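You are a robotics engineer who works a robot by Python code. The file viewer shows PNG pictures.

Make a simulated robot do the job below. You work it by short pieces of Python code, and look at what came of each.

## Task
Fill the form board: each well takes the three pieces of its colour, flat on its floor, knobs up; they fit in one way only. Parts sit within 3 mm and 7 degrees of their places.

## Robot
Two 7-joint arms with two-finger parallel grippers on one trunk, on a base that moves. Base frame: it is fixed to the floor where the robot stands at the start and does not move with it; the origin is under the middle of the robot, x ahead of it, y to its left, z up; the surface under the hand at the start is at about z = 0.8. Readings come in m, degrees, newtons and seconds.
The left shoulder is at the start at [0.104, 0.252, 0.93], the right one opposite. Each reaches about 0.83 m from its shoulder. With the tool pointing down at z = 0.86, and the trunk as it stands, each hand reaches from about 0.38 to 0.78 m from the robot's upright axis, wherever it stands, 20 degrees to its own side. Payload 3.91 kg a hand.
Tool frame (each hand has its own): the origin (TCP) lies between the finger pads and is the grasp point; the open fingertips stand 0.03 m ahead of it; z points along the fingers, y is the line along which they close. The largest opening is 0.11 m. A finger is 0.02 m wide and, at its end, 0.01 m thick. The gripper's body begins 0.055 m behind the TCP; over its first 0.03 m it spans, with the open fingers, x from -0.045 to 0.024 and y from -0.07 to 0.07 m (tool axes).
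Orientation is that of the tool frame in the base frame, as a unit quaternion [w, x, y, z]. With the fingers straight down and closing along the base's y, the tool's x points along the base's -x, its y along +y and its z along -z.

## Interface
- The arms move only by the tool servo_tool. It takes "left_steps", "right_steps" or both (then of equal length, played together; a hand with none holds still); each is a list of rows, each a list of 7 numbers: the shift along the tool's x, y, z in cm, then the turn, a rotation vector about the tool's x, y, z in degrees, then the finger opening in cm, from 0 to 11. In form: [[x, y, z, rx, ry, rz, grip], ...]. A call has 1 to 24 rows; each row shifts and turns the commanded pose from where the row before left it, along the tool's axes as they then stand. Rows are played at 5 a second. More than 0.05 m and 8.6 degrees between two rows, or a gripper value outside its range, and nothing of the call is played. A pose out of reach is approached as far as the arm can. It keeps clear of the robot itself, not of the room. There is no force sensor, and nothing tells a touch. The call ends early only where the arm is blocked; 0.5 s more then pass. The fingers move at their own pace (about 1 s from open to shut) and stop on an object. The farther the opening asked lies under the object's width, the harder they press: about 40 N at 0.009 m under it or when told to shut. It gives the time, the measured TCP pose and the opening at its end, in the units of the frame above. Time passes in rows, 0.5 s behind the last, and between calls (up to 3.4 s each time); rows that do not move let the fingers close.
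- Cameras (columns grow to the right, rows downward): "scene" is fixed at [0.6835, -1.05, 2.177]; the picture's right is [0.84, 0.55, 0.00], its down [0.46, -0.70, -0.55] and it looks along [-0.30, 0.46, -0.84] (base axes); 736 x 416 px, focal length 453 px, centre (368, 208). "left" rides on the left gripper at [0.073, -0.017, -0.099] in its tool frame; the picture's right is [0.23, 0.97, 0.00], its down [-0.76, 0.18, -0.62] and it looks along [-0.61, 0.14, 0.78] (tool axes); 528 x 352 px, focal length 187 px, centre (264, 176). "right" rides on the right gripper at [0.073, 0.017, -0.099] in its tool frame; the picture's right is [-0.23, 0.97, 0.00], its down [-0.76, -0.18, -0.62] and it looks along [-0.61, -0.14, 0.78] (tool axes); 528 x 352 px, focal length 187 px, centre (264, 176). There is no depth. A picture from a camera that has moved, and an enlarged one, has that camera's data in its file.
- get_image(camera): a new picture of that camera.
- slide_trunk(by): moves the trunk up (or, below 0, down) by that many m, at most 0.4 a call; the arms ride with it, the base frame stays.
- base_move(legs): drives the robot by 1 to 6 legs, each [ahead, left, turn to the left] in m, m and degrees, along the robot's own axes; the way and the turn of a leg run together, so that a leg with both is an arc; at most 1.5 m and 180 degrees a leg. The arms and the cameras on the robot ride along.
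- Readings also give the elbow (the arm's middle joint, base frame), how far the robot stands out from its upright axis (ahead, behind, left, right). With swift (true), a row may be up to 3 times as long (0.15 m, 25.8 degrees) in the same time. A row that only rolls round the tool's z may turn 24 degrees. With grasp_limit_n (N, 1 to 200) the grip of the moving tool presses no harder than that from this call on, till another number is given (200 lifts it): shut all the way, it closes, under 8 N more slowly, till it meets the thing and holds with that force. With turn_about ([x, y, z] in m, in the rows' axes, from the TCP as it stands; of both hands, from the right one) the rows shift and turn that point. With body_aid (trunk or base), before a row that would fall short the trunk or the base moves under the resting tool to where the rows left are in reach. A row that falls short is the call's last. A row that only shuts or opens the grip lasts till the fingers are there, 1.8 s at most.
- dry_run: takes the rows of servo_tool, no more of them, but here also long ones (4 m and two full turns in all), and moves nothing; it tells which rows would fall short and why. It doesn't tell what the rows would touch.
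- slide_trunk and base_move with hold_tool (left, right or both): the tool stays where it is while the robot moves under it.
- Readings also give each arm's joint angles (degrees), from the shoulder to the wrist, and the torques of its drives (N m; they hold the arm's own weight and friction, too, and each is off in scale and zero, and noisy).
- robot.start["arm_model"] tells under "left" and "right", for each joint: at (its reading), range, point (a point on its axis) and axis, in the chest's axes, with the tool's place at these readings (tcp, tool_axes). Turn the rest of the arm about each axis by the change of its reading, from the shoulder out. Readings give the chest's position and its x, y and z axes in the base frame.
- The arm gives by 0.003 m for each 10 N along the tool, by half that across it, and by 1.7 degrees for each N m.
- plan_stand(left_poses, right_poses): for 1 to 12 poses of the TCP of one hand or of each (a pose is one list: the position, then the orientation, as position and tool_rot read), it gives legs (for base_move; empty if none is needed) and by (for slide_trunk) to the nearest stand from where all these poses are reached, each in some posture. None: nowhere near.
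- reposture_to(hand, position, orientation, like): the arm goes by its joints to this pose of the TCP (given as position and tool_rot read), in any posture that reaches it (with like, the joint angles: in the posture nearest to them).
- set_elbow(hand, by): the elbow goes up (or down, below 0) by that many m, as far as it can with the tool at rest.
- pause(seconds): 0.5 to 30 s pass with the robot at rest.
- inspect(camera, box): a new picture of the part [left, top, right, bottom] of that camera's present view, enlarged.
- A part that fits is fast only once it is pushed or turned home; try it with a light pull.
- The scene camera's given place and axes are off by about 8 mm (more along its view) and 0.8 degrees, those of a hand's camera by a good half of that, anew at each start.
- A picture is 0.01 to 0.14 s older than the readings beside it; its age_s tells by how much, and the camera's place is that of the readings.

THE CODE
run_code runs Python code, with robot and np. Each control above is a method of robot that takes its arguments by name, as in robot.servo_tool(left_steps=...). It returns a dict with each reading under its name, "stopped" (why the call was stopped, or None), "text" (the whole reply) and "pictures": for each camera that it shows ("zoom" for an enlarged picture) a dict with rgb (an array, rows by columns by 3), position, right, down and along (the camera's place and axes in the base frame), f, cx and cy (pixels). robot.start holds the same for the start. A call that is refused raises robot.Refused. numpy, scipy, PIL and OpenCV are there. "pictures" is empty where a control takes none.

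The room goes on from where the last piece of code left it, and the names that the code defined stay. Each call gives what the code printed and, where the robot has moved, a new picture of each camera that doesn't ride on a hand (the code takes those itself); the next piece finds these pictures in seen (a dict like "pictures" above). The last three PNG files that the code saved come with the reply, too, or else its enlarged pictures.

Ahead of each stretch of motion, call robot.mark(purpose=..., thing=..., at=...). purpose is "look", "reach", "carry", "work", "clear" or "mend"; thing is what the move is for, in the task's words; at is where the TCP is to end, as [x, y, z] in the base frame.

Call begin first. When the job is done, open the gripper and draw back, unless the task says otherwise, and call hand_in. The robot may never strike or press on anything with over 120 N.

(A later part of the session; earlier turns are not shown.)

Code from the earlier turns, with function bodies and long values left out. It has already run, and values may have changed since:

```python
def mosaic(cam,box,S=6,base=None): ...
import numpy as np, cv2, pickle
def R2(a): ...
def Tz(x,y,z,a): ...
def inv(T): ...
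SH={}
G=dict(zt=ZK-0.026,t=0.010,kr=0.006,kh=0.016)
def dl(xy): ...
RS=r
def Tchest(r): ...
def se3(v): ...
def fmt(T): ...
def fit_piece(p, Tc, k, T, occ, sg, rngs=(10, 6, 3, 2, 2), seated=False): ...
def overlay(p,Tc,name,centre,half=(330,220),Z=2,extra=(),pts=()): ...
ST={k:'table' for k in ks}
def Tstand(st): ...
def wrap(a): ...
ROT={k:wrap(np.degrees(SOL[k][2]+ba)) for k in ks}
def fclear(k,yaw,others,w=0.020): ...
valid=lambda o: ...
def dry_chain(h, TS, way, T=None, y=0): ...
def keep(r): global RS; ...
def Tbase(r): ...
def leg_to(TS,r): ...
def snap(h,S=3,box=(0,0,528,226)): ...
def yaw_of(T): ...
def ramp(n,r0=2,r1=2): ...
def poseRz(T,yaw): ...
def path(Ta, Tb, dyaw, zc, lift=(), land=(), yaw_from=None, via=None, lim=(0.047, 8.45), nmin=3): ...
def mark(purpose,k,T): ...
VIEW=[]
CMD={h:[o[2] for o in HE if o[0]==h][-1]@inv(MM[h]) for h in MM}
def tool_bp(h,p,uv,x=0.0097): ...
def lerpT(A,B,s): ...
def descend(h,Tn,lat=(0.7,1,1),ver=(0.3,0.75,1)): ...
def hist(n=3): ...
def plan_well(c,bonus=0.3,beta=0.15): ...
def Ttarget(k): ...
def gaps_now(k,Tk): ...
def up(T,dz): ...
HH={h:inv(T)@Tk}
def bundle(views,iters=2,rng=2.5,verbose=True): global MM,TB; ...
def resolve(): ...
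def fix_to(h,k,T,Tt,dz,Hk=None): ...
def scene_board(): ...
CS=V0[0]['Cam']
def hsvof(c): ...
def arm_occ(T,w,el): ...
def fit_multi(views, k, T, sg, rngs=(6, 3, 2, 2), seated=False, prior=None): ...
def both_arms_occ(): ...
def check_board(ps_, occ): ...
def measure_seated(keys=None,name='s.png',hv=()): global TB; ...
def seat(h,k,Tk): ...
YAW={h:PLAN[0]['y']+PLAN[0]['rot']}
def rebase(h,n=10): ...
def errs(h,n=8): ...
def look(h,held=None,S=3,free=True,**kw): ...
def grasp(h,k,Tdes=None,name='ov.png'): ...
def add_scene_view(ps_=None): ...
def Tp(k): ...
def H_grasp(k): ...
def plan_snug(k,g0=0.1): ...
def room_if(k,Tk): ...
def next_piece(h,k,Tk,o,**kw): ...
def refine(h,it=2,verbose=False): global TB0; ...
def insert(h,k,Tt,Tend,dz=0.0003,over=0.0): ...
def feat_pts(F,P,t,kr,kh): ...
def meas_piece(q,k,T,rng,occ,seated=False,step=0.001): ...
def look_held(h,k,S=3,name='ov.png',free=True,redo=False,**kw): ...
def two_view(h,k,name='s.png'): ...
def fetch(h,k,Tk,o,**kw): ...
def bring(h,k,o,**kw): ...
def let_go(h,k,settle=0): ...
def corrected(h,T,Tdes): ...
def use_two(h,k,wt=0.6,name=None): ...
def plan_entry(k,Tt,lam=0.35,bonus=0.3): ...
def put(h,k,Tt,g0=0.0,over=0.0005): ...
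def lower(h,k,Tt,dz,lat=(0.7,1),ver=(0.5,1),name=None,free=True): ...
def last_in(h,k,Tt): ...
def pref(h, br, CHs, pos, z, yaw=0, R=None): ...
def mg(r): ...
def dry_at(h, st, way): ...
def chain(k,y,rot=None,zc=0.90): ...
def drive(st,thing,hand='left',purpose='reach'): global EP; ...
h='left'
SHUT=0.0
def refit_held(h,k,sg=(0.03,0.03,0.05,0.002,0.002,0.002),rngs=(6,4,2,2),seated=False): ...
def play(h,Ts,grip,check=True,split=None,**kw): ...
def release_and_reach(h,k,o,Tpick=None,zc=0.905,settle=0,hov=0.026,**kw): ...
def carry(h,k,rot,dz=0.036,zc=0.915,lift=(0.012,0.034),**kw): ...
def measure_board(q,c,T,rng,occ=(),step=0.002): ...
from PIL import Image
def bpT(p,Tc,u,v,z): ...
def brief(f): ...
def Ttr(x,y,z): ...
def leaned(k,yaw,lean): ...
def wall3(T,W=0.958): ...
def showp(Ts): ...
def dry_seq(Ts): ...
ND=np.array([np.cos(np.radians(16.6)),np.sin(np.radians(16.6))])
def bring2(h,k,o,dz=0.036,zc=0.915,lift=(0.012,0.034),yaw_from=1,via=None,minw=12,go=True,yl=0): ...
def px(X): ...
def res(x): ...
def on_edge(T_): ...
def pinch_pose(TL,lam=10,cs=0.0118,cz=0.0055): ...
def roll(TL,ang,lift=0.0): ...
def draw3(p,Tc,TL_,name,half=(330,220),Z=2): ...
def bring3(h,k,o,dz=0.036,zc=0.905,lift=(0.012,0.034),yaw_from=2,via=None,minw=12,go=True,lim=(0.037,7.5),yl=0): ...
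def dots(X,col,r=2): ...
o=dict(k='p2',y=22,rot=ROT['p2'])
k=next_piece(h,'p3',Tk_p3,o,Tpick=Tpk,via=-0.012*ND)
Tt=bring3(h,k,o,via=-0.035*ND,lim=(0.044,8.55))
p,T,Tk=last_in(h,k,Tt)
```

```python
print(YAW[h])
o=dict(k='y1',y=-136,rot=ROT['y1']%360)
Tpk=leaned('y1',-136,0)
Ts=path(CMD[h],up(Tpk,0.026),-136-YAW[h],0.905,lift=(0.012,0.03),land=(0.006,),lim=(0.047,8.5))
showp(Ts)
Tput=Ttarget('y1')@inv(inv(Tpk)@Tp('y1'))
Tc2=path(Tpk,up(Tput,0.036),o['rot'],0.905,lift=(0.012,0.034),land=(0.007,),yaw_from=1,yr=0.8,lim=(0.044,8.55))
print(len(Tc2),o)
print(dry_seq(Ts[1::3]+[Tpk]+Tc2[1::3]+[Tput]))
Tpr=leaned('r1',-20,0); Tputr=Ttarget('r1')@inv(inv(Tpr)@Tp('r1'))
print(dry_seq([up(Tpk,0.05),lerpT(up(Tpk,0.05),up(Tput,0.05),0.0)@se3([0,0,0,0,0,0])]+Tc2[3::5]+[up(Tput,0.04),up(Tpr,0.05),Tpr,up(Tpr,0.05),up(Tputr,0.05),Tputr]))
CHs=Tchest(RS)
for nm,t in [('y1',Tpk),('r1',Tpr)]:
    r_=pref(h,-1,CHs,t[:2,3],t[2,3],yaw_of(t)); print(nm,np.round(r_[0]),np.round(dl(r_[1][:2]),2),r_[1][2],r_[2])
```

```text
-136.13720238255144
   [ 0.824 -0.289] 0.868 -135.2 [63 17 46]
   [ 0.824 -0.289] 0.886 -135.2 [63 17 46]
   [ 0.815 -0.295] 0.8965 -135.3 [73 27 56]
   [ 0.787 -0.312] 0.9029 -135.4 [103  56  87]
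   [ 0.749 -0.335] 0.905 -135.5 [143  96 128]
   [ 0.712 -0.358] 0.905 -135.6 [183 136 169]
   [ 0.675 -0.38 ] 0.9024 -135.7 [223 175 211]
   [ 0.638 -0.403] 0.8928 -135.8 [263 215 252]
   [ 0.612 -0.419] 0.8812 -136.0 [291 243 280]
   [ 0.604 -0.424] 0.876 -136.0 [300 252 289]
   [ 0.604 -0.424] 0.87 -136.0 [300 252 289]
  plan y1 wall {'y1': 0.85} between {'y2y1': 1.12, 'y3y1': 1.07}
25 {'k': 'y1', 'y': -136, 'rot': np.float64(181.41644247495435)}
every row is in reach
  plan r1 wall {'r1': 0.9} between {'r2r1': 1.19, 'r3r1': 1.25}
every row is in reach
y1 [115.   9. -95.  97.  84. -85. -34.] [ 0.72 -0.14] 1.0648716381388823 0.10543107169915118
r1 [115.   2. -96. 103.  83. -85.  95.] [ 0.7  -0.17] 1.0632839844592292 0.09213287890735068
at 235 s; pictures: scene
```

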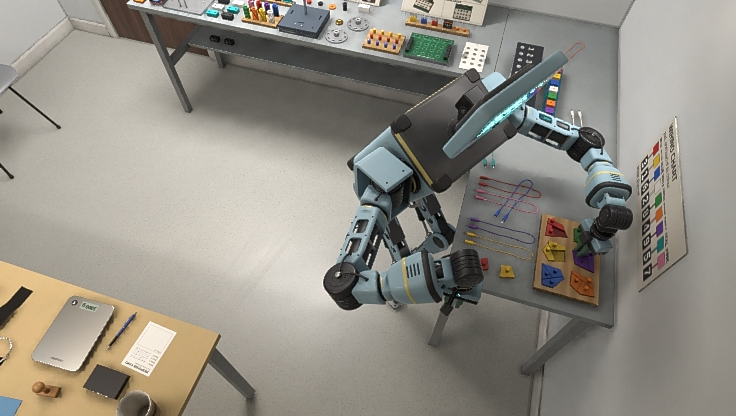

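```python
k=next_piece(h,k,Tk,o,Tpick=Tpk,settle=0.0008)
v=VIEW[-1]; overlay(v['p'],v['Cam'],'ov.png',Tp(k)[:3,3],Z=1.5)
```

```text
left 3 rows t=235.5 w=0.0206 j=[103  36 -73  86  83 -93 -74] el=[0.7133, 0.2272, 1.0224] chest z 1.107
  left 11 rows t=238.1 w=0.0206 j=[107   8 -82  97  78 -98 -35] el=[0.7277, 0.0705, 1.0228] chest z 1.106
  board shift mm -0.00 -0.01 deg 0.008 n=206
  p2 n=[166] res=[0.36] moved 0.17 0.16 mm -0.09 deg | from nominal 0.27 0.00 mm 0.51 deg | free fit z [0.02, 0.88] | {'wall': 0.87, 'p1': 0.73, 'p3': 1.35}
  p1 n=[195] res=[0.27] moved -0.24 0.13 mm -0.39 deg | from nominal -0.60 -0.03 mm 0.08 deg | free fit z [-1.02, -0.1] | {'wall': 0.32, 'p2': 0.38, 'p3': 2.07}
  p3 n=[205] res=[0.14] moved 0.02 0.05 mm -0.04 deg | from nominal 0.64 0.51 mm 0.05 deg | free fit z [-0.42, -0.21] | {'wall': 0.02, 'p1': 2.09, 'p2': 1.37}
  look n=385 res=0.38 inl=0.84 | vs reading mm [-1.06  1.64  0.29] deg [-0.06  0.04  0.04]
   t=238.1 free actual-cmd mm [ 1.07 -2.2  -0.93] deg [ 0.03 -0.19  0.03]
at 238 s; pictures: scene, s.png, ov.png
```

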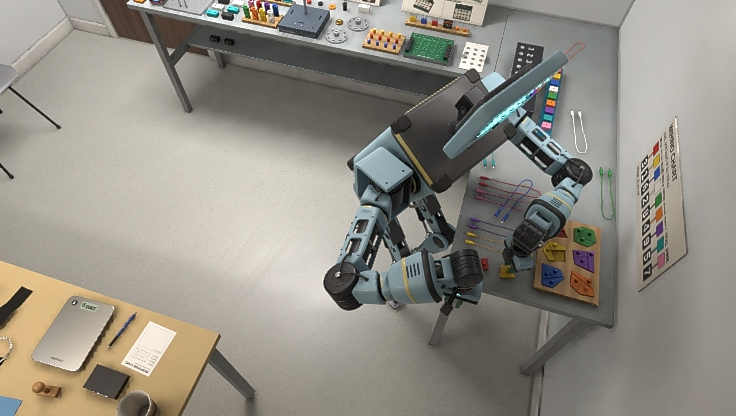

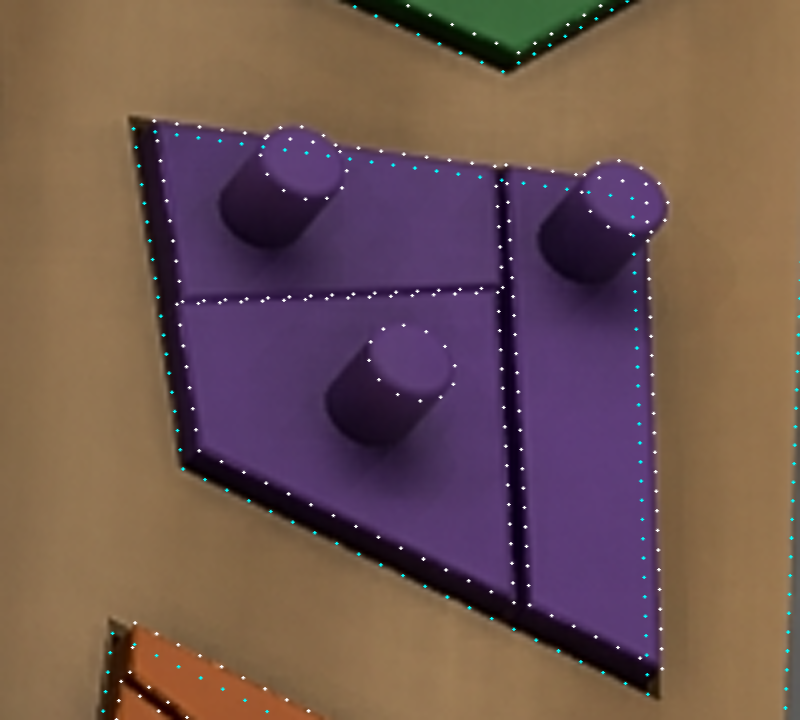

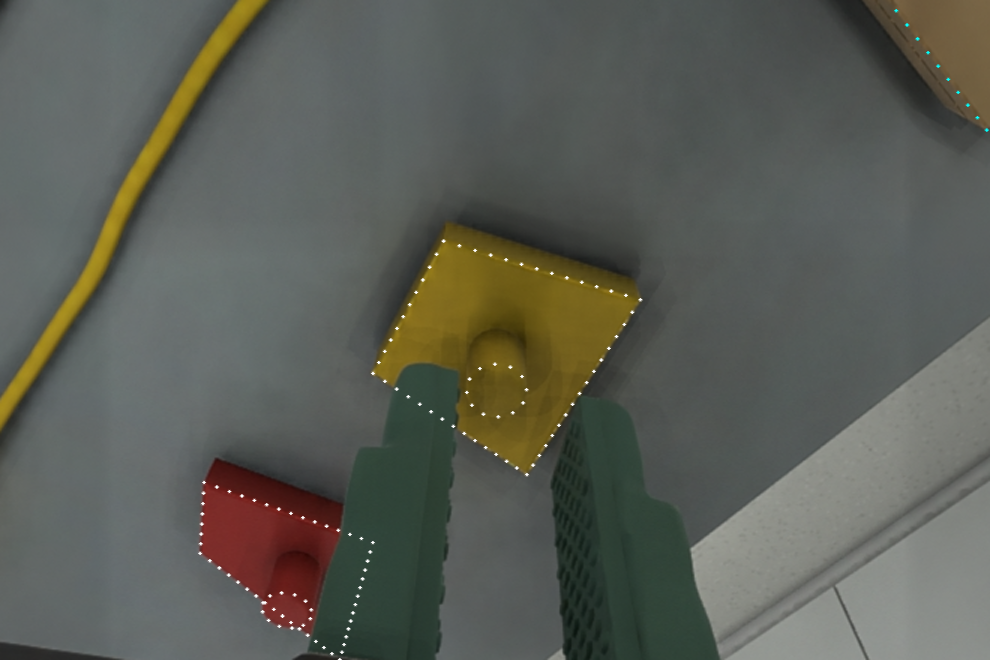

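```python
grasp(h,k,name='gr.png'); refine(h,1); print(fmt(HH[h]))
Tt=Ttarget(k); Tb=up(Tt,0.036)@inv(HH[h])
for yf,yl,land in ((1,0,(0.007,)),(1,1,(0.007,)),(1,0,())):
    Ts=path(CMD[h],Tb,o['rot'],0.905,lift=(0.012,0.034),land=land,yaw_from=yf,yl=yl,yr=0.8,lim=(0.044,8.55)); print(len(Ts))
    if len(Ts)<=24: break
showp(Ts)
```

```text
piece vs model mm [0.19 0.13 0.35] deg [-0.   -0.   -0.18] res 0.20 223
  left 4 rows t=239.5 w=0.0107 j=[105   9 -83  97  75 -96 -36] el=[0.7246, 0.0734, 1.0098] chest z 1.106
  look n=137 res=0.15 inl=0.82 | vs reading mm [-0.78  1.44  0.22] deg [-0.04  0.01  0.03]
  at grasp mm [ 1.02 -0.91 -0.35] deg [-0.1   0.05 -0.03] [16.13, -0.41, 8.82] [15.9, -0.3, 9.04]
  gripped: moved mm [-0.46  0.88  0.12] deg [-0.18 -0.03 -0.4 ] res 0.15 161 in hand [-0.7756 -0.1328 45.8329]
play {'r': 0.79, 'y': 0.75, 'g': 0.74, 'b': 0.7, 'o': 0.77, 'p': 0.76}
  G {'zt': 798.42, 't': 10.69, 'kr': 5.89, 'kh': 15.53, 'hb': 18.7, 'hf': 11.14, 'ch': 0.7, 'cz': 0.93, 'hs': 11.99}
  in hand [-0.929  -0.0616 46.0039]
mm [-0.93 -0.06 46.  ] deg [166.6   68.04   0.17]
  plan y1 wall {'y1': 0.86} between {'y2y1': 1.13, 'y3y1': 1.08}
25
24
   [ 0.604 -0.423] 0.8563 -136.0 [300 251 289]
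   [ 0.604 -0.423] 0.8783 -130.8 [295 254 289]
   [ 0.606 -0.422] 0.8932 -122.6 [287 257 287]
   [ 0.612 -0.417] 0.902 -114.4 [276 257 280]
   [ 0.621 -0.412] 0.905 -106.2 [265 258 272]
   [ 0.629 -0.406] 0.905 -98.0 [255 260 264]
   [ 0.637 -0.401] 0.905 -89.8 [246 263 255]
   [ 0.646 -0.395] 0.905 -81.6 [239 268 247]
   [ 0.654 -0.39 ] 0.905 -73.4 [234 274 239]
   [ 0.663 -0.384] 0.905 -65.2 [220 280 230]
   [ 0.671 -0.379] 0.905 -57.0 [207 286 222]
   [ 0.679 -0.373] 0.905 -48.8 [196 293 214]
   [ 0.688 -0.367] 0.905 -40.6 [187 299 205]
   [ 0.696 -0.362] 0.905 -32.4 [179 305 197]
   [ 0.704 -0.356] 0.905 -24.2 [174 310 188]
   [ 0.713 -0.351] 0.905 -16.0 [169 313 180]
   [ 0.721 -0.345] 0.905 -7.8 [167 315 172]
   [ 0.73 -0.34] 0.905 0.4 [166 316 163]
   [ 0.738 -0.334] 0.905 8.6 [166 315 155]
   [ 0.746 -0.328] 0.9045 16.8 [166 311 146]
   [ 0.755 -0.323] 0.9027 25.0 [148 294 138]
   [ 0.76  -0.319] 0.9004 33.3 [134 277 132]
   [ 0.762 -0.318] 0.8994 41.5 [125 263 130]
   [ 0.762 -0.318] 0.8924 46.6 [121 255 130]
at 240 s; pictures: scene, gr.png
```

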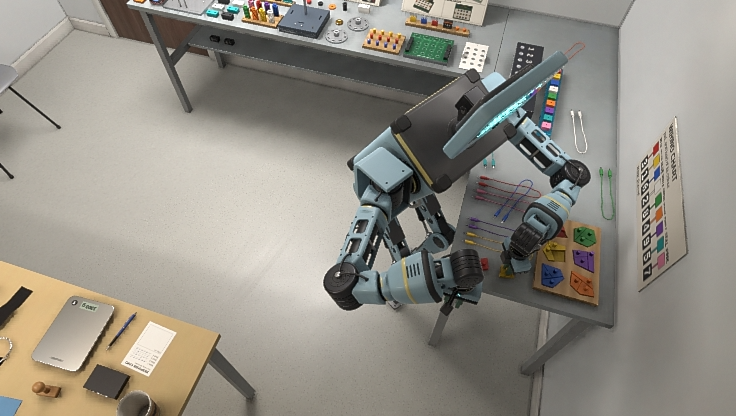

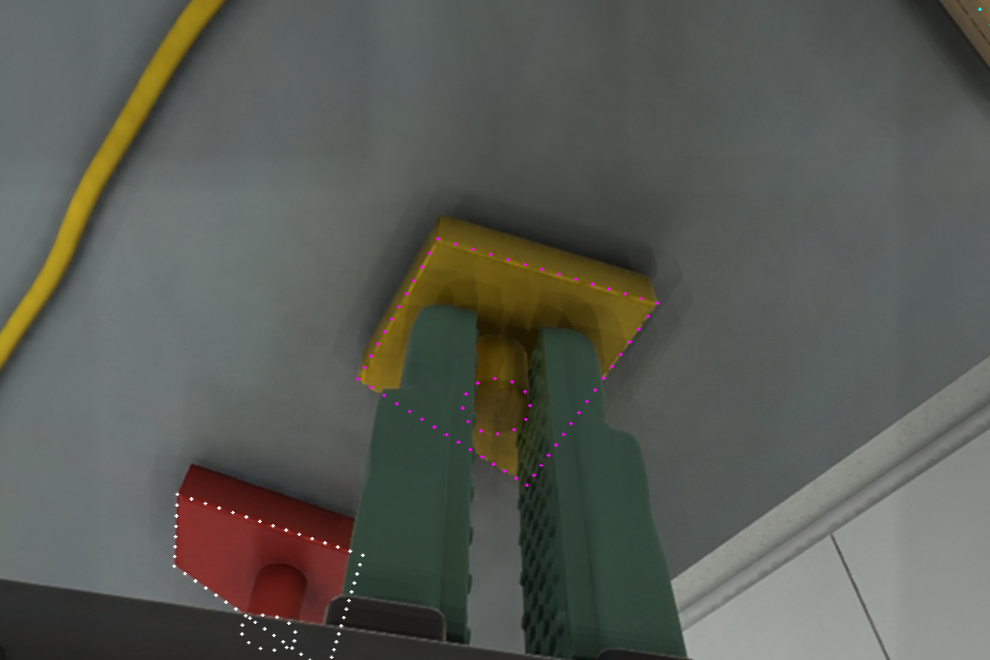

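```python
YAW[h]+=o['rot']; mark('carry',k,Tt@inv(HH[h])); play(h,Ts,SHUT)
assert RS[h+'_width']>0.008
p,T,Tk,info=look_held(h,k); fix_to(h,k,T,Tt,0); errs(h,1)
```

```text
left 24 rows t=244.8 w=0.0107 j=[ 104   31  -71   98   78 -102  124] el=[0.722, 0.2017, 1.0232] chest z 1.107
  look n=230 res=0.13 inl=0.94 | vs reading mm [-0.38 -0.53 -0.42] deg [ 0.02 -0.04 -0.04]
  in hand change mm [-0.01  0.12  0.01] deg [-0.03 -0.09  0.04] n 162 res 0.19 inl 0.88 gaps {'wall': 0.3, 'y2': 1.7, 'y3': 1.1, 'z': [36.2, 36.44]} tq [16.77, 1.25, 8.86, 1.97]
  off target mm [ 0.5   0.32 36.31] yaw 0.04 tilt [-0.12 -0.2 ]
   t=244.8 free actual-cmd mm [0.59 0.36 0.31] deg [0.09 0.12 0.01]
at 245 s; pictures: scene, ov.png
```

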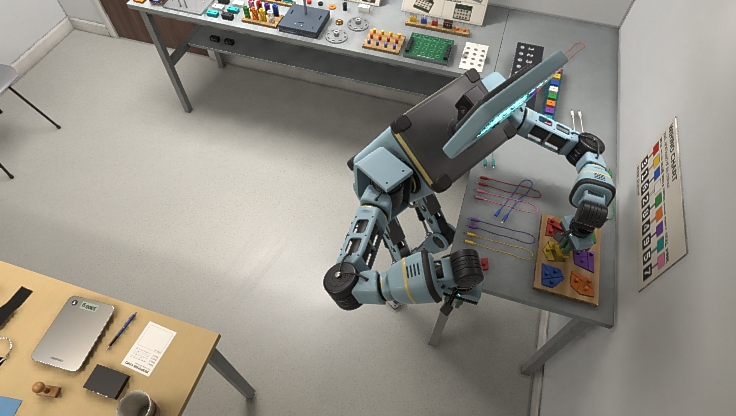

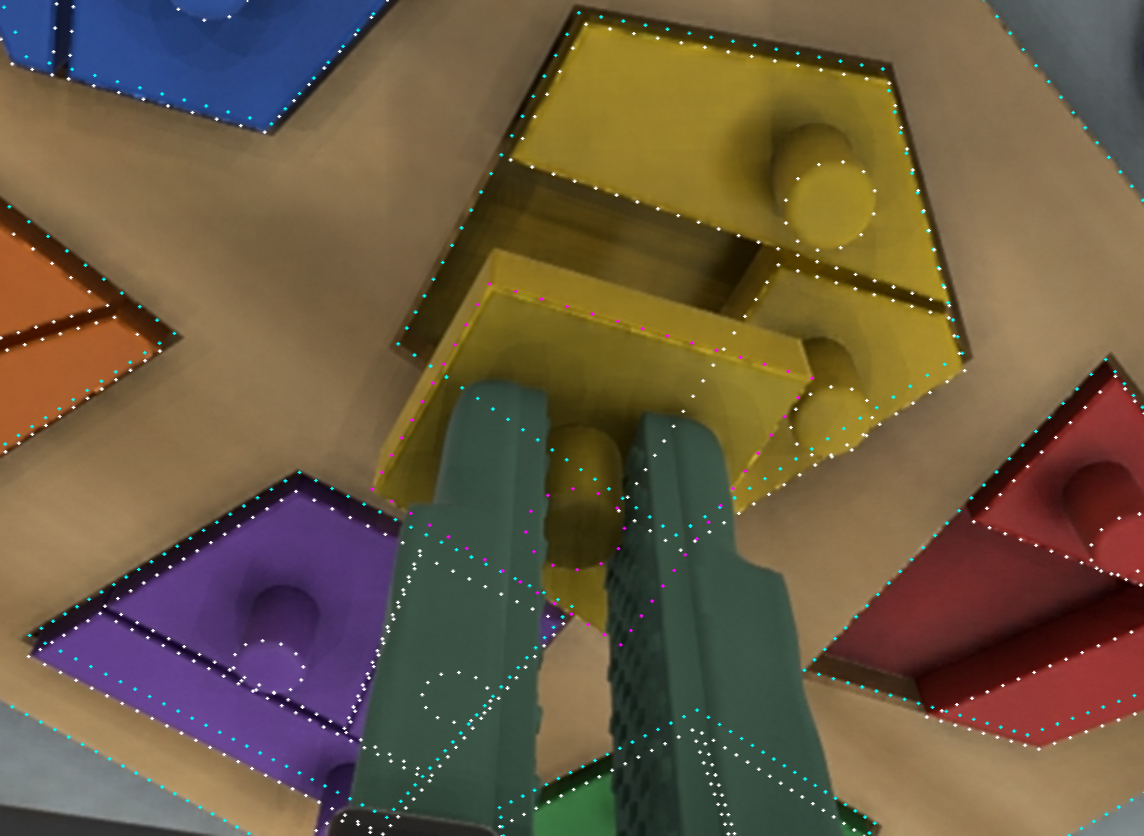

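```python
lower(h,k,Tt,0.014,lat=(0.7,1,1,1),ver=(0.3,0.7,0.92,1)); use_two(h,k,name='s2.png')
```

```text
off target mm [ 0.5   0.32 36.31] yaw 0.04 tilt [-0.12 -0.2 ]
  left 4 rows t=245.8 w=0.0107 j=[ 102   31  -72   97   76 -100  123] el=[0.7202, 0.2014, 1.0146] chest z 1.107
  look n=178 res=0.15 inl=0.88 | vs reading mm [ 0.28 -0.86 -0.36] deg [ 0.03 -0.02  0.03]
  in hand change mm [-0.01 -0.01  0.01] deg [ 0.01 -0.03 -0.03] n 161 res 0.17 inl 0.91 gaps {'wall': 1.06, 'y2': 1.02, 'y3': 0.87, 'z': [14.0, 14.28]} tq [17.08, 0.97, 8.82, 2.18]
  off target mm [-0.25  0.04 14.13] yaw -0.12 tilt [-0.06 -0.26]
   t=245.8 free actual-cmd mm [0.25 0.14 0.32] deg [ 0.04  0.15 -0.09]
  two views [161, 89] [0.18, 0.13] mm [0.03 0.05 0.18] deg [-0.04  0.    0.11] {'wall': 1.0, 'y2': 0.92, 'y3': 0.94, 'z': [14.17, 14.45]}
at 246 s; pictures: scene, ov.png, s2.png
```

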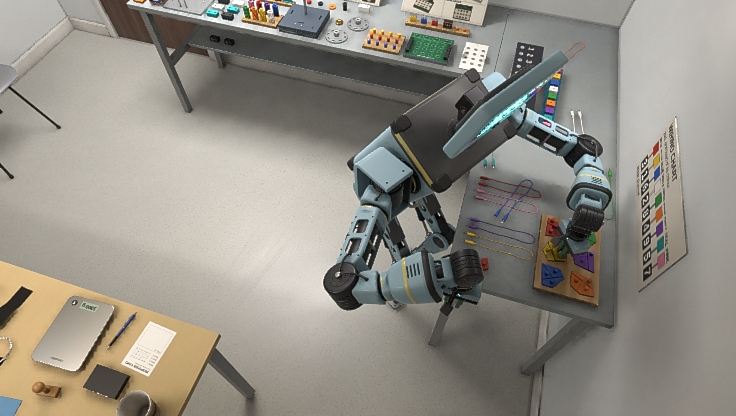

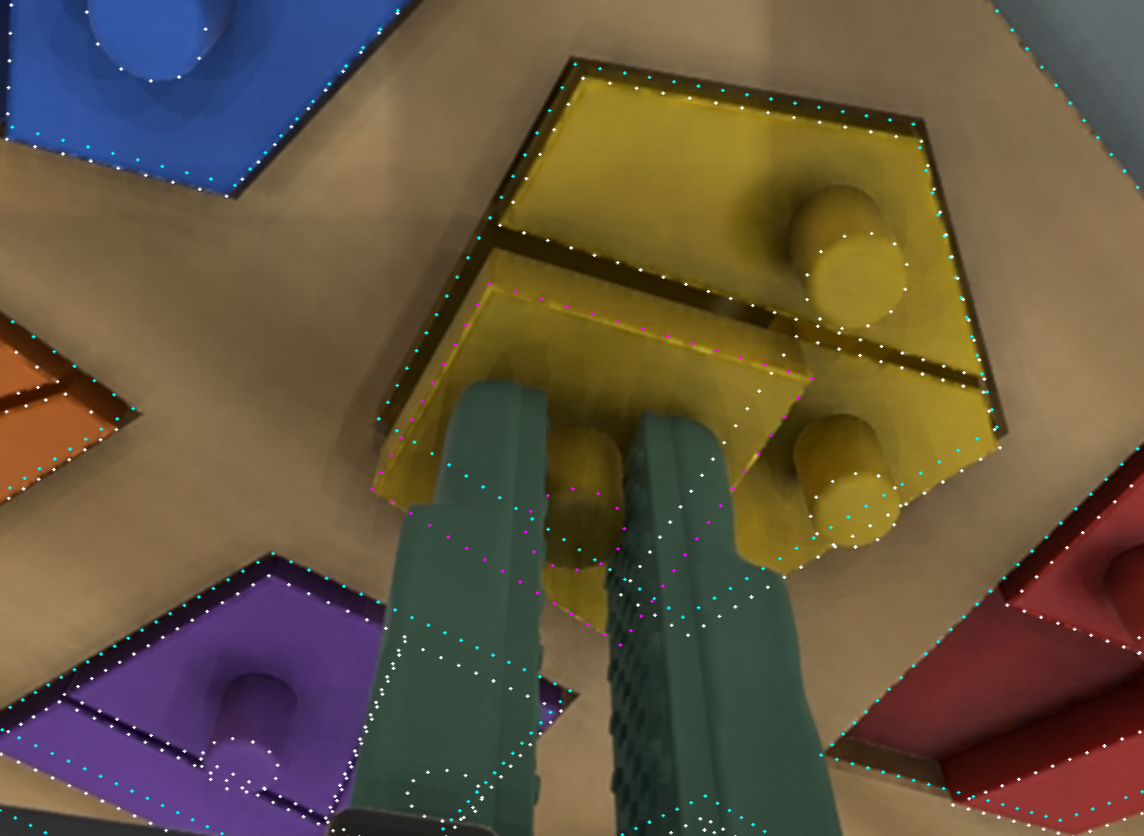

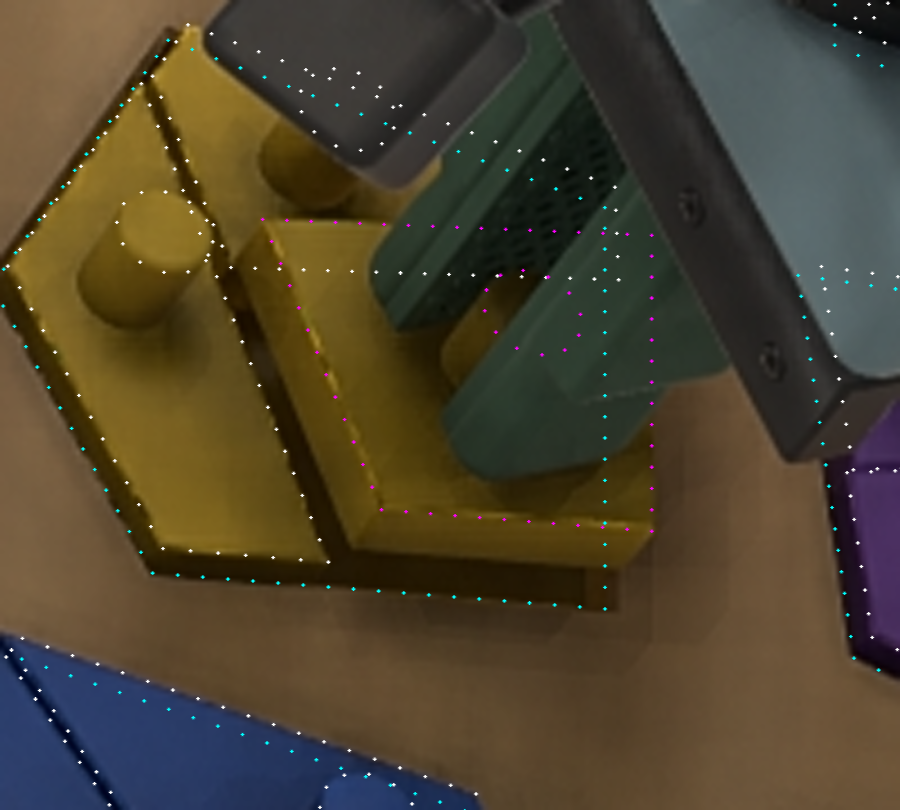

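```python
p,T,Tk=last_in(h,k,Tt)
```

```text
off target mm [-0.27  0.01 14.23] yaw -0.06 tilt [-0.09 -0.26]
  left 3 rows t=246.7 w=0.0107 j=[ 102   31  -72   97   76 -100  123] el=[0.7197, 0.203, 1.0125] chest z 1.107
  look n=169 res=0.13 inl=0.91 | vs reading mm [0.58 0.26 0.45] deg [-0.02  0.02 -0.04]
  in hand change mm [ 0.01 -0.01  0.01] deg [-0.01  0.   -0.13] n 92 res 0.26 inl 0.92 gaps {'wall': 1.32, 'y2': 1.11, 'y3': -0.0, 'z': [7.75, 7.99]} tq [16.59, 1.56, 8.95, 2.09]
  off target mm [-0.77  0.69  7.86] yaw -0.24 tilt [-0.08 -0.22]
   t=246.7 touch actual-cmd mm [-0.53  0.6   0.27] deg [ 0.03  0.11 -0.2 ]
  off target mm [-0.77  0.69  7.86] yaw -0.24 tilt [-0.08 -0.22]
  left 3 rows t=247.5 w=0.0107 j=[101  31 -73  97  75 -99 123] el=[0.7178, 0.2025, 1.0064] chest z 1.107
  look n=162 res=0.13 inl=0.90 | vs reading mm [-0.24 -0.28 -0.4 ] deg [ 0.01 -0.03  0.06]
  in hand change mm [ 0.01 -0.01 -0.  ] deg [-0.01  0.   -0.09] n 90 res 0.20 inl 0.93 gaps {'wall': 1.11, 'y2': 1.09, 'y3': 0.65, 'z': [0.03, 0.36]} tq [16.94, 0.59, 8.89, 1.93]
  off target mm [-0.34  0.22  0.19] yaw -0.18 tilt [-0.11 -0.31]
   t=247.5 touch actual-cmd mm [-0.58  0.46  0.18] deg [ 0.04  0.2  -0.41]
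at 248 s; pictures: scene, ov.png
```

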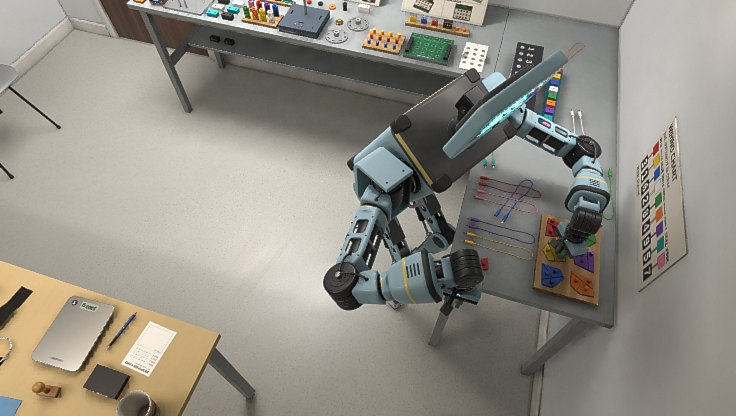

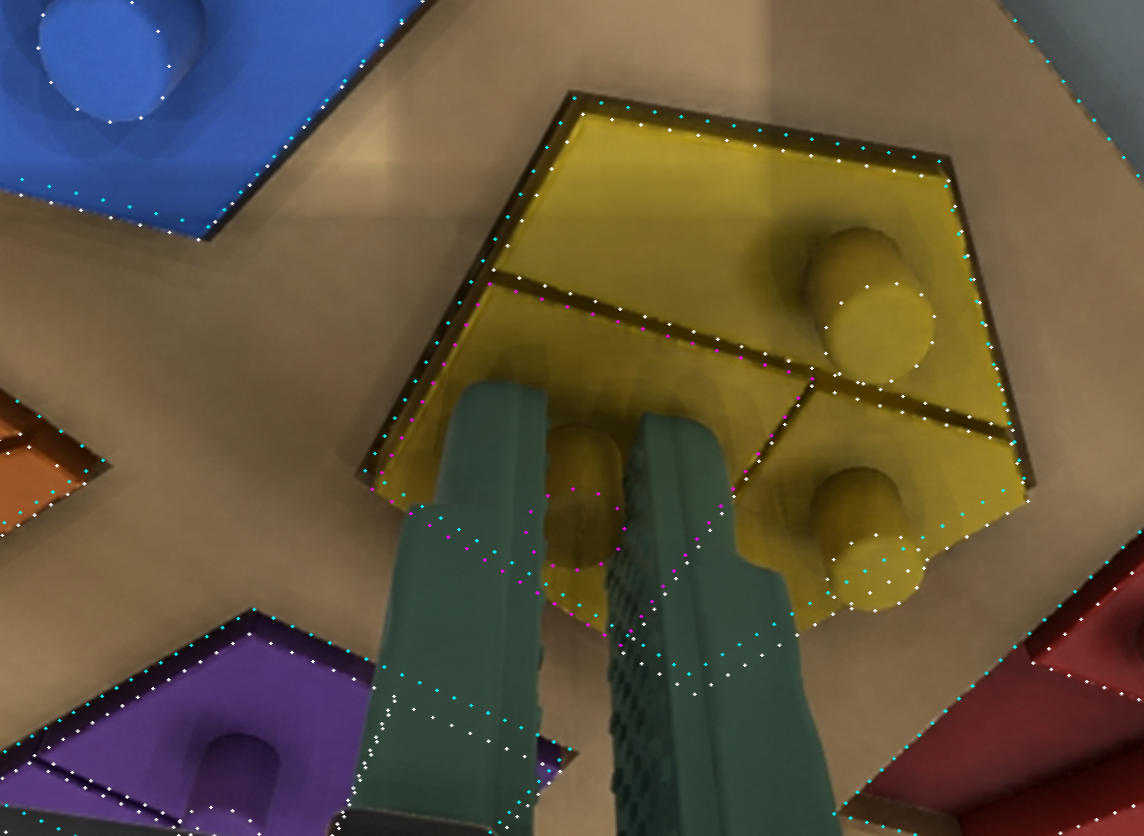

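```python
o=dict(k='r1',y=-22,rot=ROT['r1'])
Tpk=leaned('r1',-22,0)
Ts=path(CMD[h],up(Tpk,0.026),-22-YAW[h],0.905,lift=(0.012,0.03),land=(0.006,),lim=(0.047,8.5)); showp(Ts)
print('right tcp',dl(np.array(RS['right_position'])[:2]))
k=next_piece(h,k,Tk,o,Tpick=Tpk)
v=VIEW[-1]; overlay(v['p'],v['Cam'],'ov.png',Tp(k)[:3,3],Z=1.5)
```

```text
[ 0.763 -0.318] 0.8683 46.8 [121 254 130]
   [ 0.763 -0.318] 0.8863 46.8 [121 254 130]
   [ 0.755 -0.321] 0.8967 43.8 [131 266 137]
   [ 0.733 -0.332] 0.9029 36.0 [159 301 160]
   [ 0.703 -0.345] 0.905 28.1 [197 342 190]
   [ 0.673 -0.358] 0.905 20.3 [236 382 220]
   [ 0.643 -0.372] 0.905 12.4 [265 413 250]
   [ 0.613 -0.385] 0.905 4.6 [287 437 280]
   [ 0.582 -0.399] 0.9024 -3.3 [309 459 310]
   [ 0.552 -0.412] 0.8928 -11.1 [333 480 340]
   [ 0.532 -0.421] 0.8812 -19.0 [349 490 361]
   [ 0.525 -0.424] 0.876 -22.0 [354 492 368]
   [ 0.525 -0.424] 0.87 -22.0 [354 492 368]
right tcp [ 0.4367 -0.6791]
  left 1 rows t=248.1 w=0.0204 j=[101  31 -73  97  75 -99 123] el=[0.7178, 0.2025, 1.0064] chest z 1.107
  left 13 rows t=251.1 w=0.0204 j=[110   3 -86 104  81 -96  92] el=[0.7201, 0.0373, 1.0355] chest z 1.105
  board shift mm 0.02 0.03 deg 0.010 n=236
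  y1 n=[202] res=[0.17] moved 0.11 -0.05 mm 0.43 deg | from nominal -0.30 0.38 mm 0.39 deg | free fit z [-0.77, -0.18] | {'wall': 0.96, 'y2': 0.99, 'y3': 0.9}
  y2 n=[190] res=[0.19] moved 0.03 -0.06 mm 0.08 deg | from nominal -0.50 -0.02 mm -0.36 deg | free fit z [-0.27, -0.04] | {'wall': 0.15, 'y1': 0.99, 'y3': 1.86}
  y3 n=[168] res=[0.34] moved -0.05 0.02 mm -0.16 deg | from nominal 0.53 0.75 mm 0.35 deg | free fit z [-0.49, -0.3] | {'wall': 0.04, 'y1': 0.93, 'y2': 1.86}
  look n=287 res=0.28 inl=0.78 | vs reading mm [-0.36 -0.82 -1.17] deg [0.01 0.01 0.06]
   t=251.1 free actual-cmd mm [-0.38  1.83  0.98] deg [ 0.09  0.2  -0.16]
at 251 s; pictures: scene, s.png, ov.png
```

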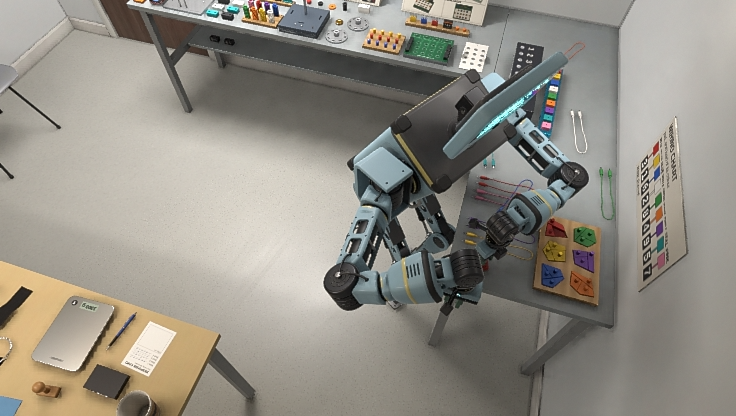

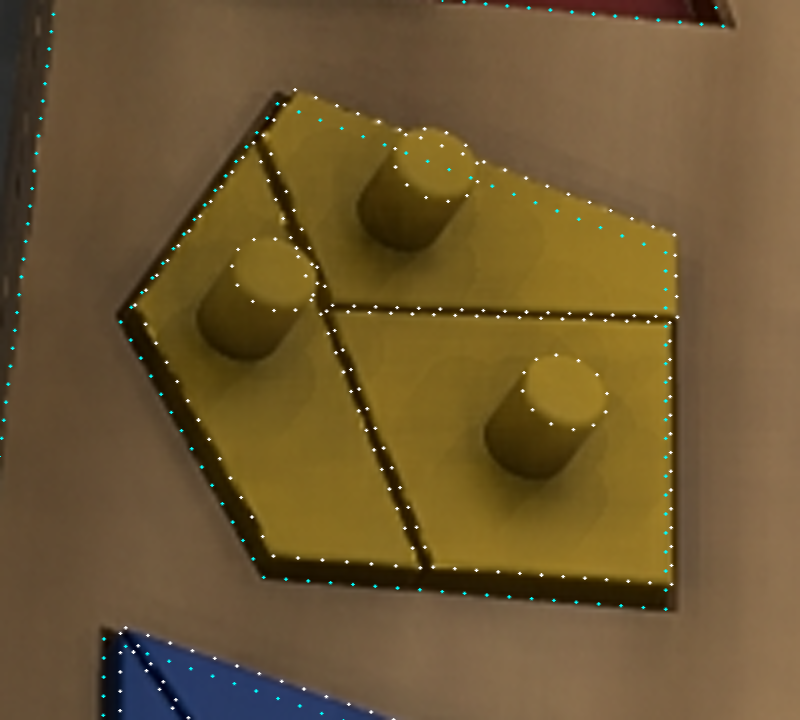

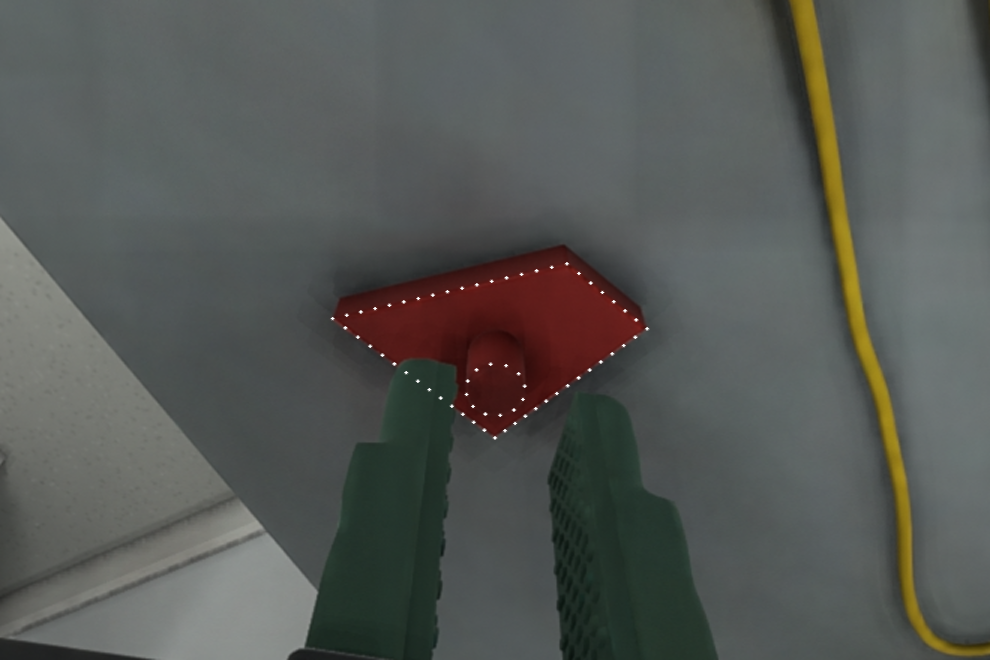

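```python
grasp(h,k,name='gr.png'); refine(h,1); print(fmt(HH[h]))
Tt=bring3(h,k,o,go=False,yaw_from=1,lim=(0.04,8.55))
```

```text
piece vs model mm [ 0.21 -0.04 -0.54] deg [-0.    0.    0.23] res 0.23 229
  left 4 rows t=252.6 w=0.0104 j=[108   3 -90 103  78 -92  92] el=[0.7193, 0.0372, 1.0232] chest z 1.106
  look n=47 res=1.66 inl=0.36 | vs reading mm [-0.13  0.1  -0.05] deg [-0.   -0.01  0.01]
  at grasp mm [-0.18  0.29  0.26] deg [ 0.16 -0.15  0.03] [14.83, -1.06, 8.98] [14.77, -0.59, 9.04]
  gripped: moved mm [ 0.14  0.07 -0.29] deg [-0.05 -0.24 -0.12] res 0.19 162 in hand [ 0.1894 -0.0422 45.6224]
play {'r': 0.81, 'y': 0.74, 'g': 0.73, 'b': 0.69, 'o': 0.77, 'p': 0.76}
  G {'zt': 798.42, 't': 10.69, 'kr': 5.89, 'kh': 15.52, 'hb': 18.71, 'hf': 11.15, 'ch': 0.71, 'cz': 0.93, 'hs': 11.99}
  in hand [ 0.1855 -0.0773 45.696 ]
mm [ 0.19 -0.08 45.7 ] deg [ 34.17 176.68  -0.32]
  plan r1 wall {'r1': 0.91} between {'r2r1': 1.22, 'r3r1': 1.29}
  rows 15 wall [134 115 138]
   [ 0.525 -0.425] 0.8557 -21.9 [354 493 368]
   [ 0.525 -0.425] 0.8777 -24.9 [353 488 368]
   [ 0.531 -0.42 ] 0.8929 -32.8 [345 469 362]
   [ 0.548 -0.405] 0.902 -40.7 [327 439 345]
   [ 0.571 -0.384] 0.905 -48.6 [304 401 322]
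   [ 0.594 -0.364] 0.905 -56.5 [283 364 298]
   [ 0.618 -0.344] 0.905 -64.4 [264 326 275]
   [ 0.641 -0.324] 0.905 -72.3 [246 289 252]
   [ 0.664 -0.304] 0.905 -80.2 [221 252 229]
   [ 0.687 -0.283] 0.905 -88.1 [197 216 205]
   [ 0.71  -0.263] 0.9045 -96.0 [173 181 182]
   [ 0.733 -0.243] 0.9025 -103.8 [151 148 159]
   [ 0.749 -0.229] 0.9002 -111.7 [138 123 143]
   [ 0.754 -0.225] 0.8991 -114.8 [134 115 138]
   [ 0.754 -0.225] 0.8921 -114.8 [134 115 138]
at 253 s; pictures: scene, gr.png
```

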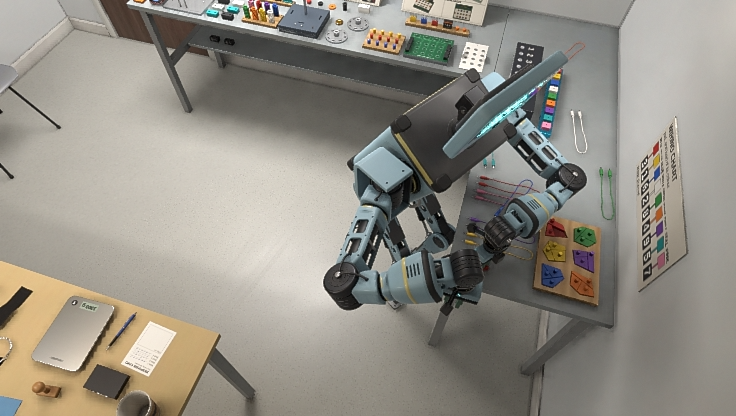

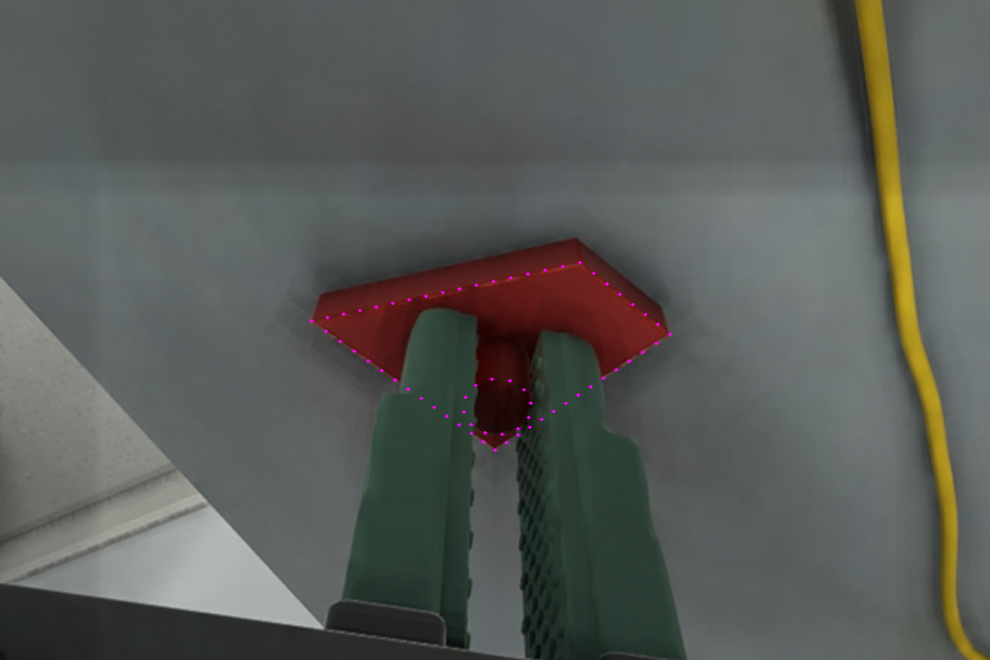

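```python
Tt=bring3(h,k,o,yaw_from=1,lim=(0.04,8.55))
```

```text
plan r1 wall {'r1': 0.91} between {'r2r1': 1.22, 'r3r1': 1.29}
  rows 15 wall [134 115 138]
  left 15 rows t=256.0 w=0.0000 j=[112  49 -82 113  86 -93 -37] el=[0.6936, 0.2933, 1.0648] chest z 1.106
Traceback (most recent call last):
  File "code156", line 1, in <module>
    Tt=bring3(h,k,o,yaw_from=1,lim=(0.04,8.55))
  File "code137", line 8, in bring3
    assert RS[h+'_width']>0.008,'piece lost'
           ^^^^^^^^^^^^^^^^^^^^
AssertionError: piece lost
at 256 s; pictures: scene
```

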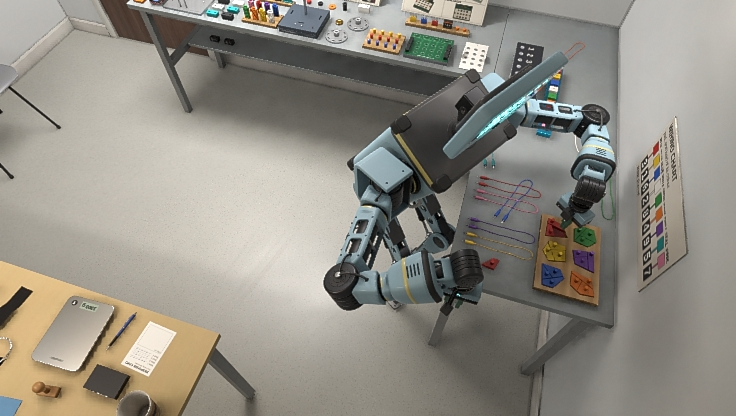

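```python
ST['r1']='lost'
p,T,info=look(h); v=VIEW[-1]
zs=mosaic('scene',[468,245,518,285],S=6)
Image.fromarray(cv2.resize(zs['rgb'],None,fx=3.5,fy=3.5,interpolation=cv2.INTER_CUBIC)).save('w1.png')
pf=robot.get_image(camera='left')['pictures']['left']
Image.fromarray(cv2.resize(pf['rgb'],None,fx=2,fy=2,interpolation=cv2.INTER_CUBIC)).save('w2.png')
pr=robot.inspect(camera='right',box=[220,170,290,230])['pictures']['zoom']
Image.fromarray(cv2.resize(pr['rgb'],None,fx=2,fy=2,interpolation=cv2.INTER_CUBIC)).save('w3.png')
```

```text
look n=220 res=0.21 inl=0.85 | vs reading mm [-0.68  1.2  -0.76] deg [ 0.01 -0.02 -0.04]
at 256 s; pictures: w1.png, w2.png, w3.png
```

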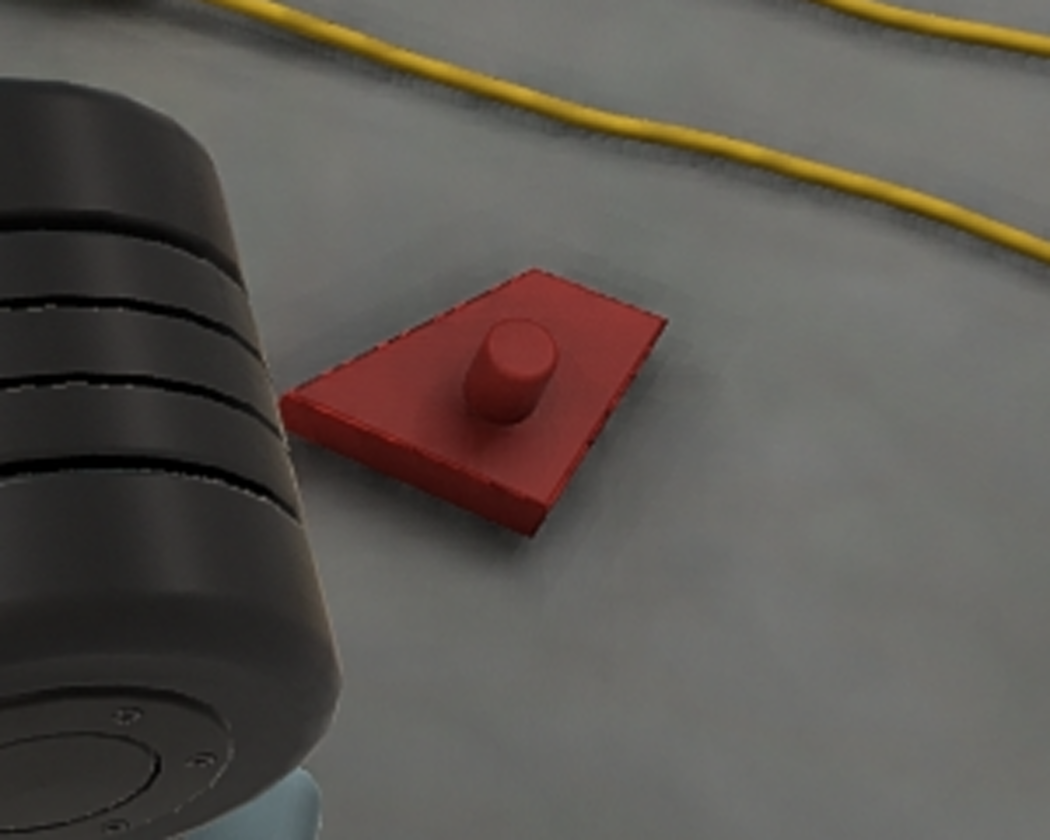

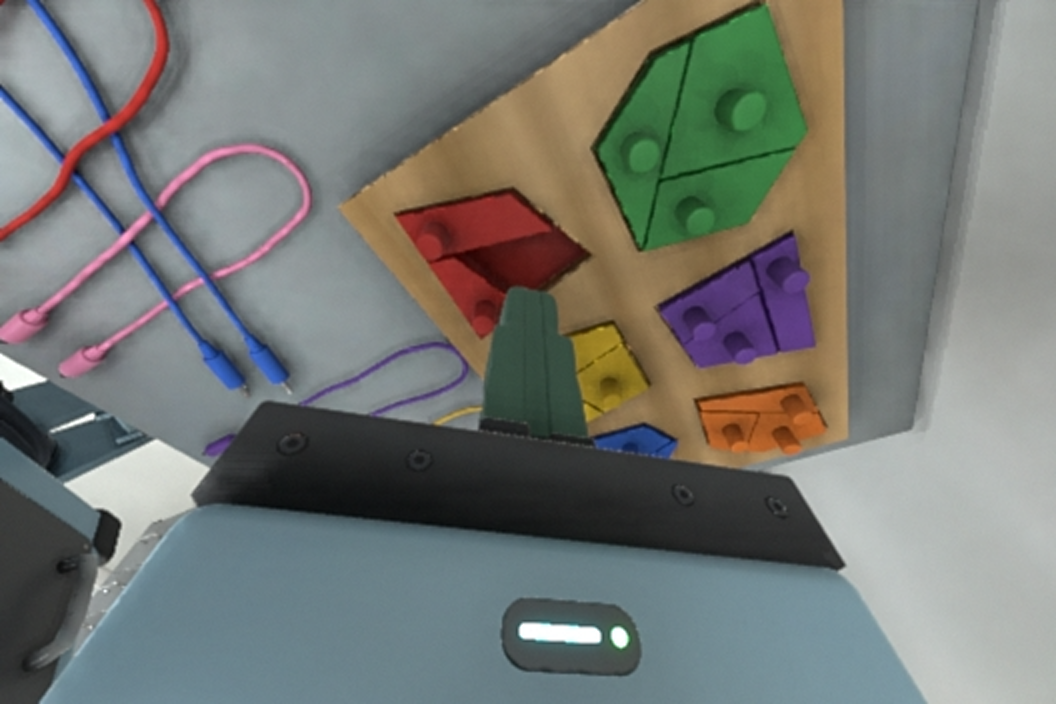

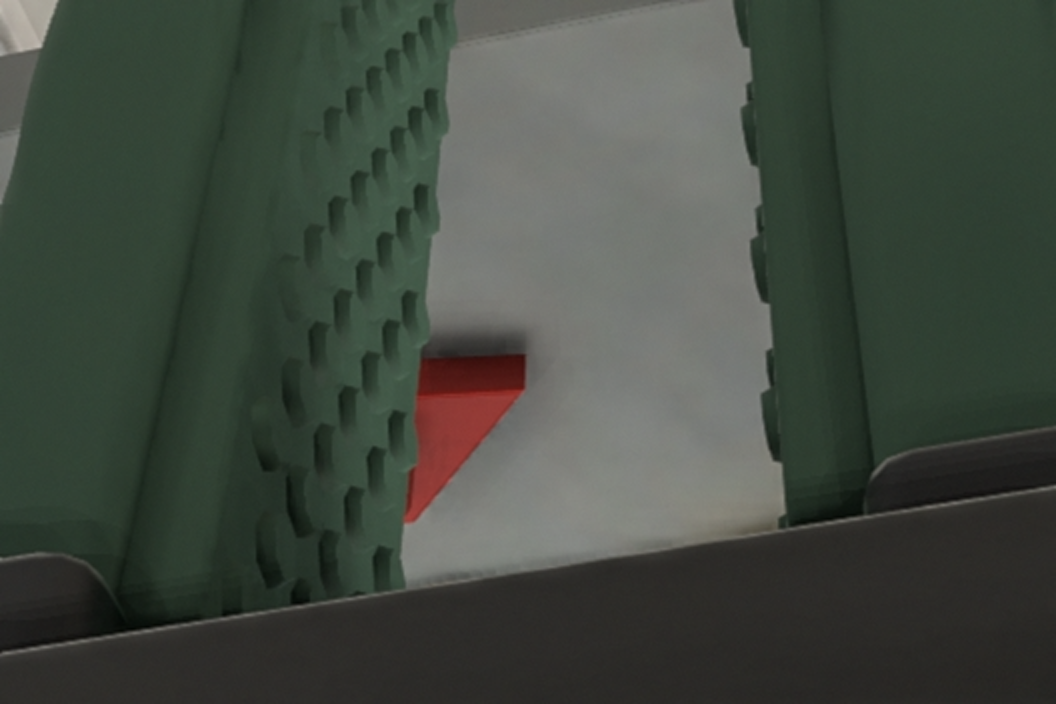

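```python
cs=(np.array([[283,400],[547,505],[668,320],[535,268]])+0.5)/3.5-0.5
Xw=np.array([bpT(zs,CS,u,w,G['zt']+0.0107)[:2] for u,w in cs]); Pr=SH['r1']
best_=None
for sh in range(4):
    Q=np.roll(Pr,sh,0); a0=Q-Q.mean(0); b0=Xw-Xw.mean(0)
    ang=np.arctan2((a0[:,0]*b0[:,1]-a0[:,1]*b0[:,0]).sum(),(a0*b0).sum()); t=Xw.mean(0)-R2(ang)@Q.mean(0)
    e_=np.abs(Q@R2(ang).T+t-Xw).max(); print(sh,round(e_*1000,1))
    if best_ is None or e_<best_[0]: best_=(e_,t,ang)
TF=Tz(*best_[1],G['zt'],best_[2])
Tk,fi=fit_piece(zs,CS,'r1',TF,[],[0.003,0.003,0.05,0.002,0.002,0.0002],rngs=(4,3,2,2))
TF=Tz(*Tk[:2,3],G['zt'],np.arctan2(Tk[1,0],Tk[0,0])); print(fi['n'],fi['res'],dl(TF[:2,3]))
Tt=Ttarget('r1'); rot=wrap(np.degrees(np.arctan2(Tt[1,0],Tt[0,0])-np.arctan2(TF[1,0],TF[0,0]))); print('rot',rot,YAW[h])
overlay(zs,CS,'s2.png',TF[:3,3],half=(100,80),Z=4,extra=[('r1',TF,(255,0,255))])
for y in range(-130,-40,10): print(y,round(y+rot),round(fclear('r1',y+rot,['r2','r3'])*1000,1))
```

```text
0 19.4
1 11.3
2 19.1
3 0.8
197 0.11538110425821352 [ 0.5509 -0.4113]
  plan r1 wall {'r1': 0.91} between {'r2r1': 1.22, 'r3r1': 1.29}
rot -59.97457613234083 -115.07464754985416
-130 -190 5.5
-120 -180 8.7
-110 -170 11.3
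-100 -160 12.9
-90 -150 13.7
-80 -140 13.5
-70 -130 12.5
-60 -120 10.5
-50 -110 7.8
at 256 s; pictures: s2.png
```

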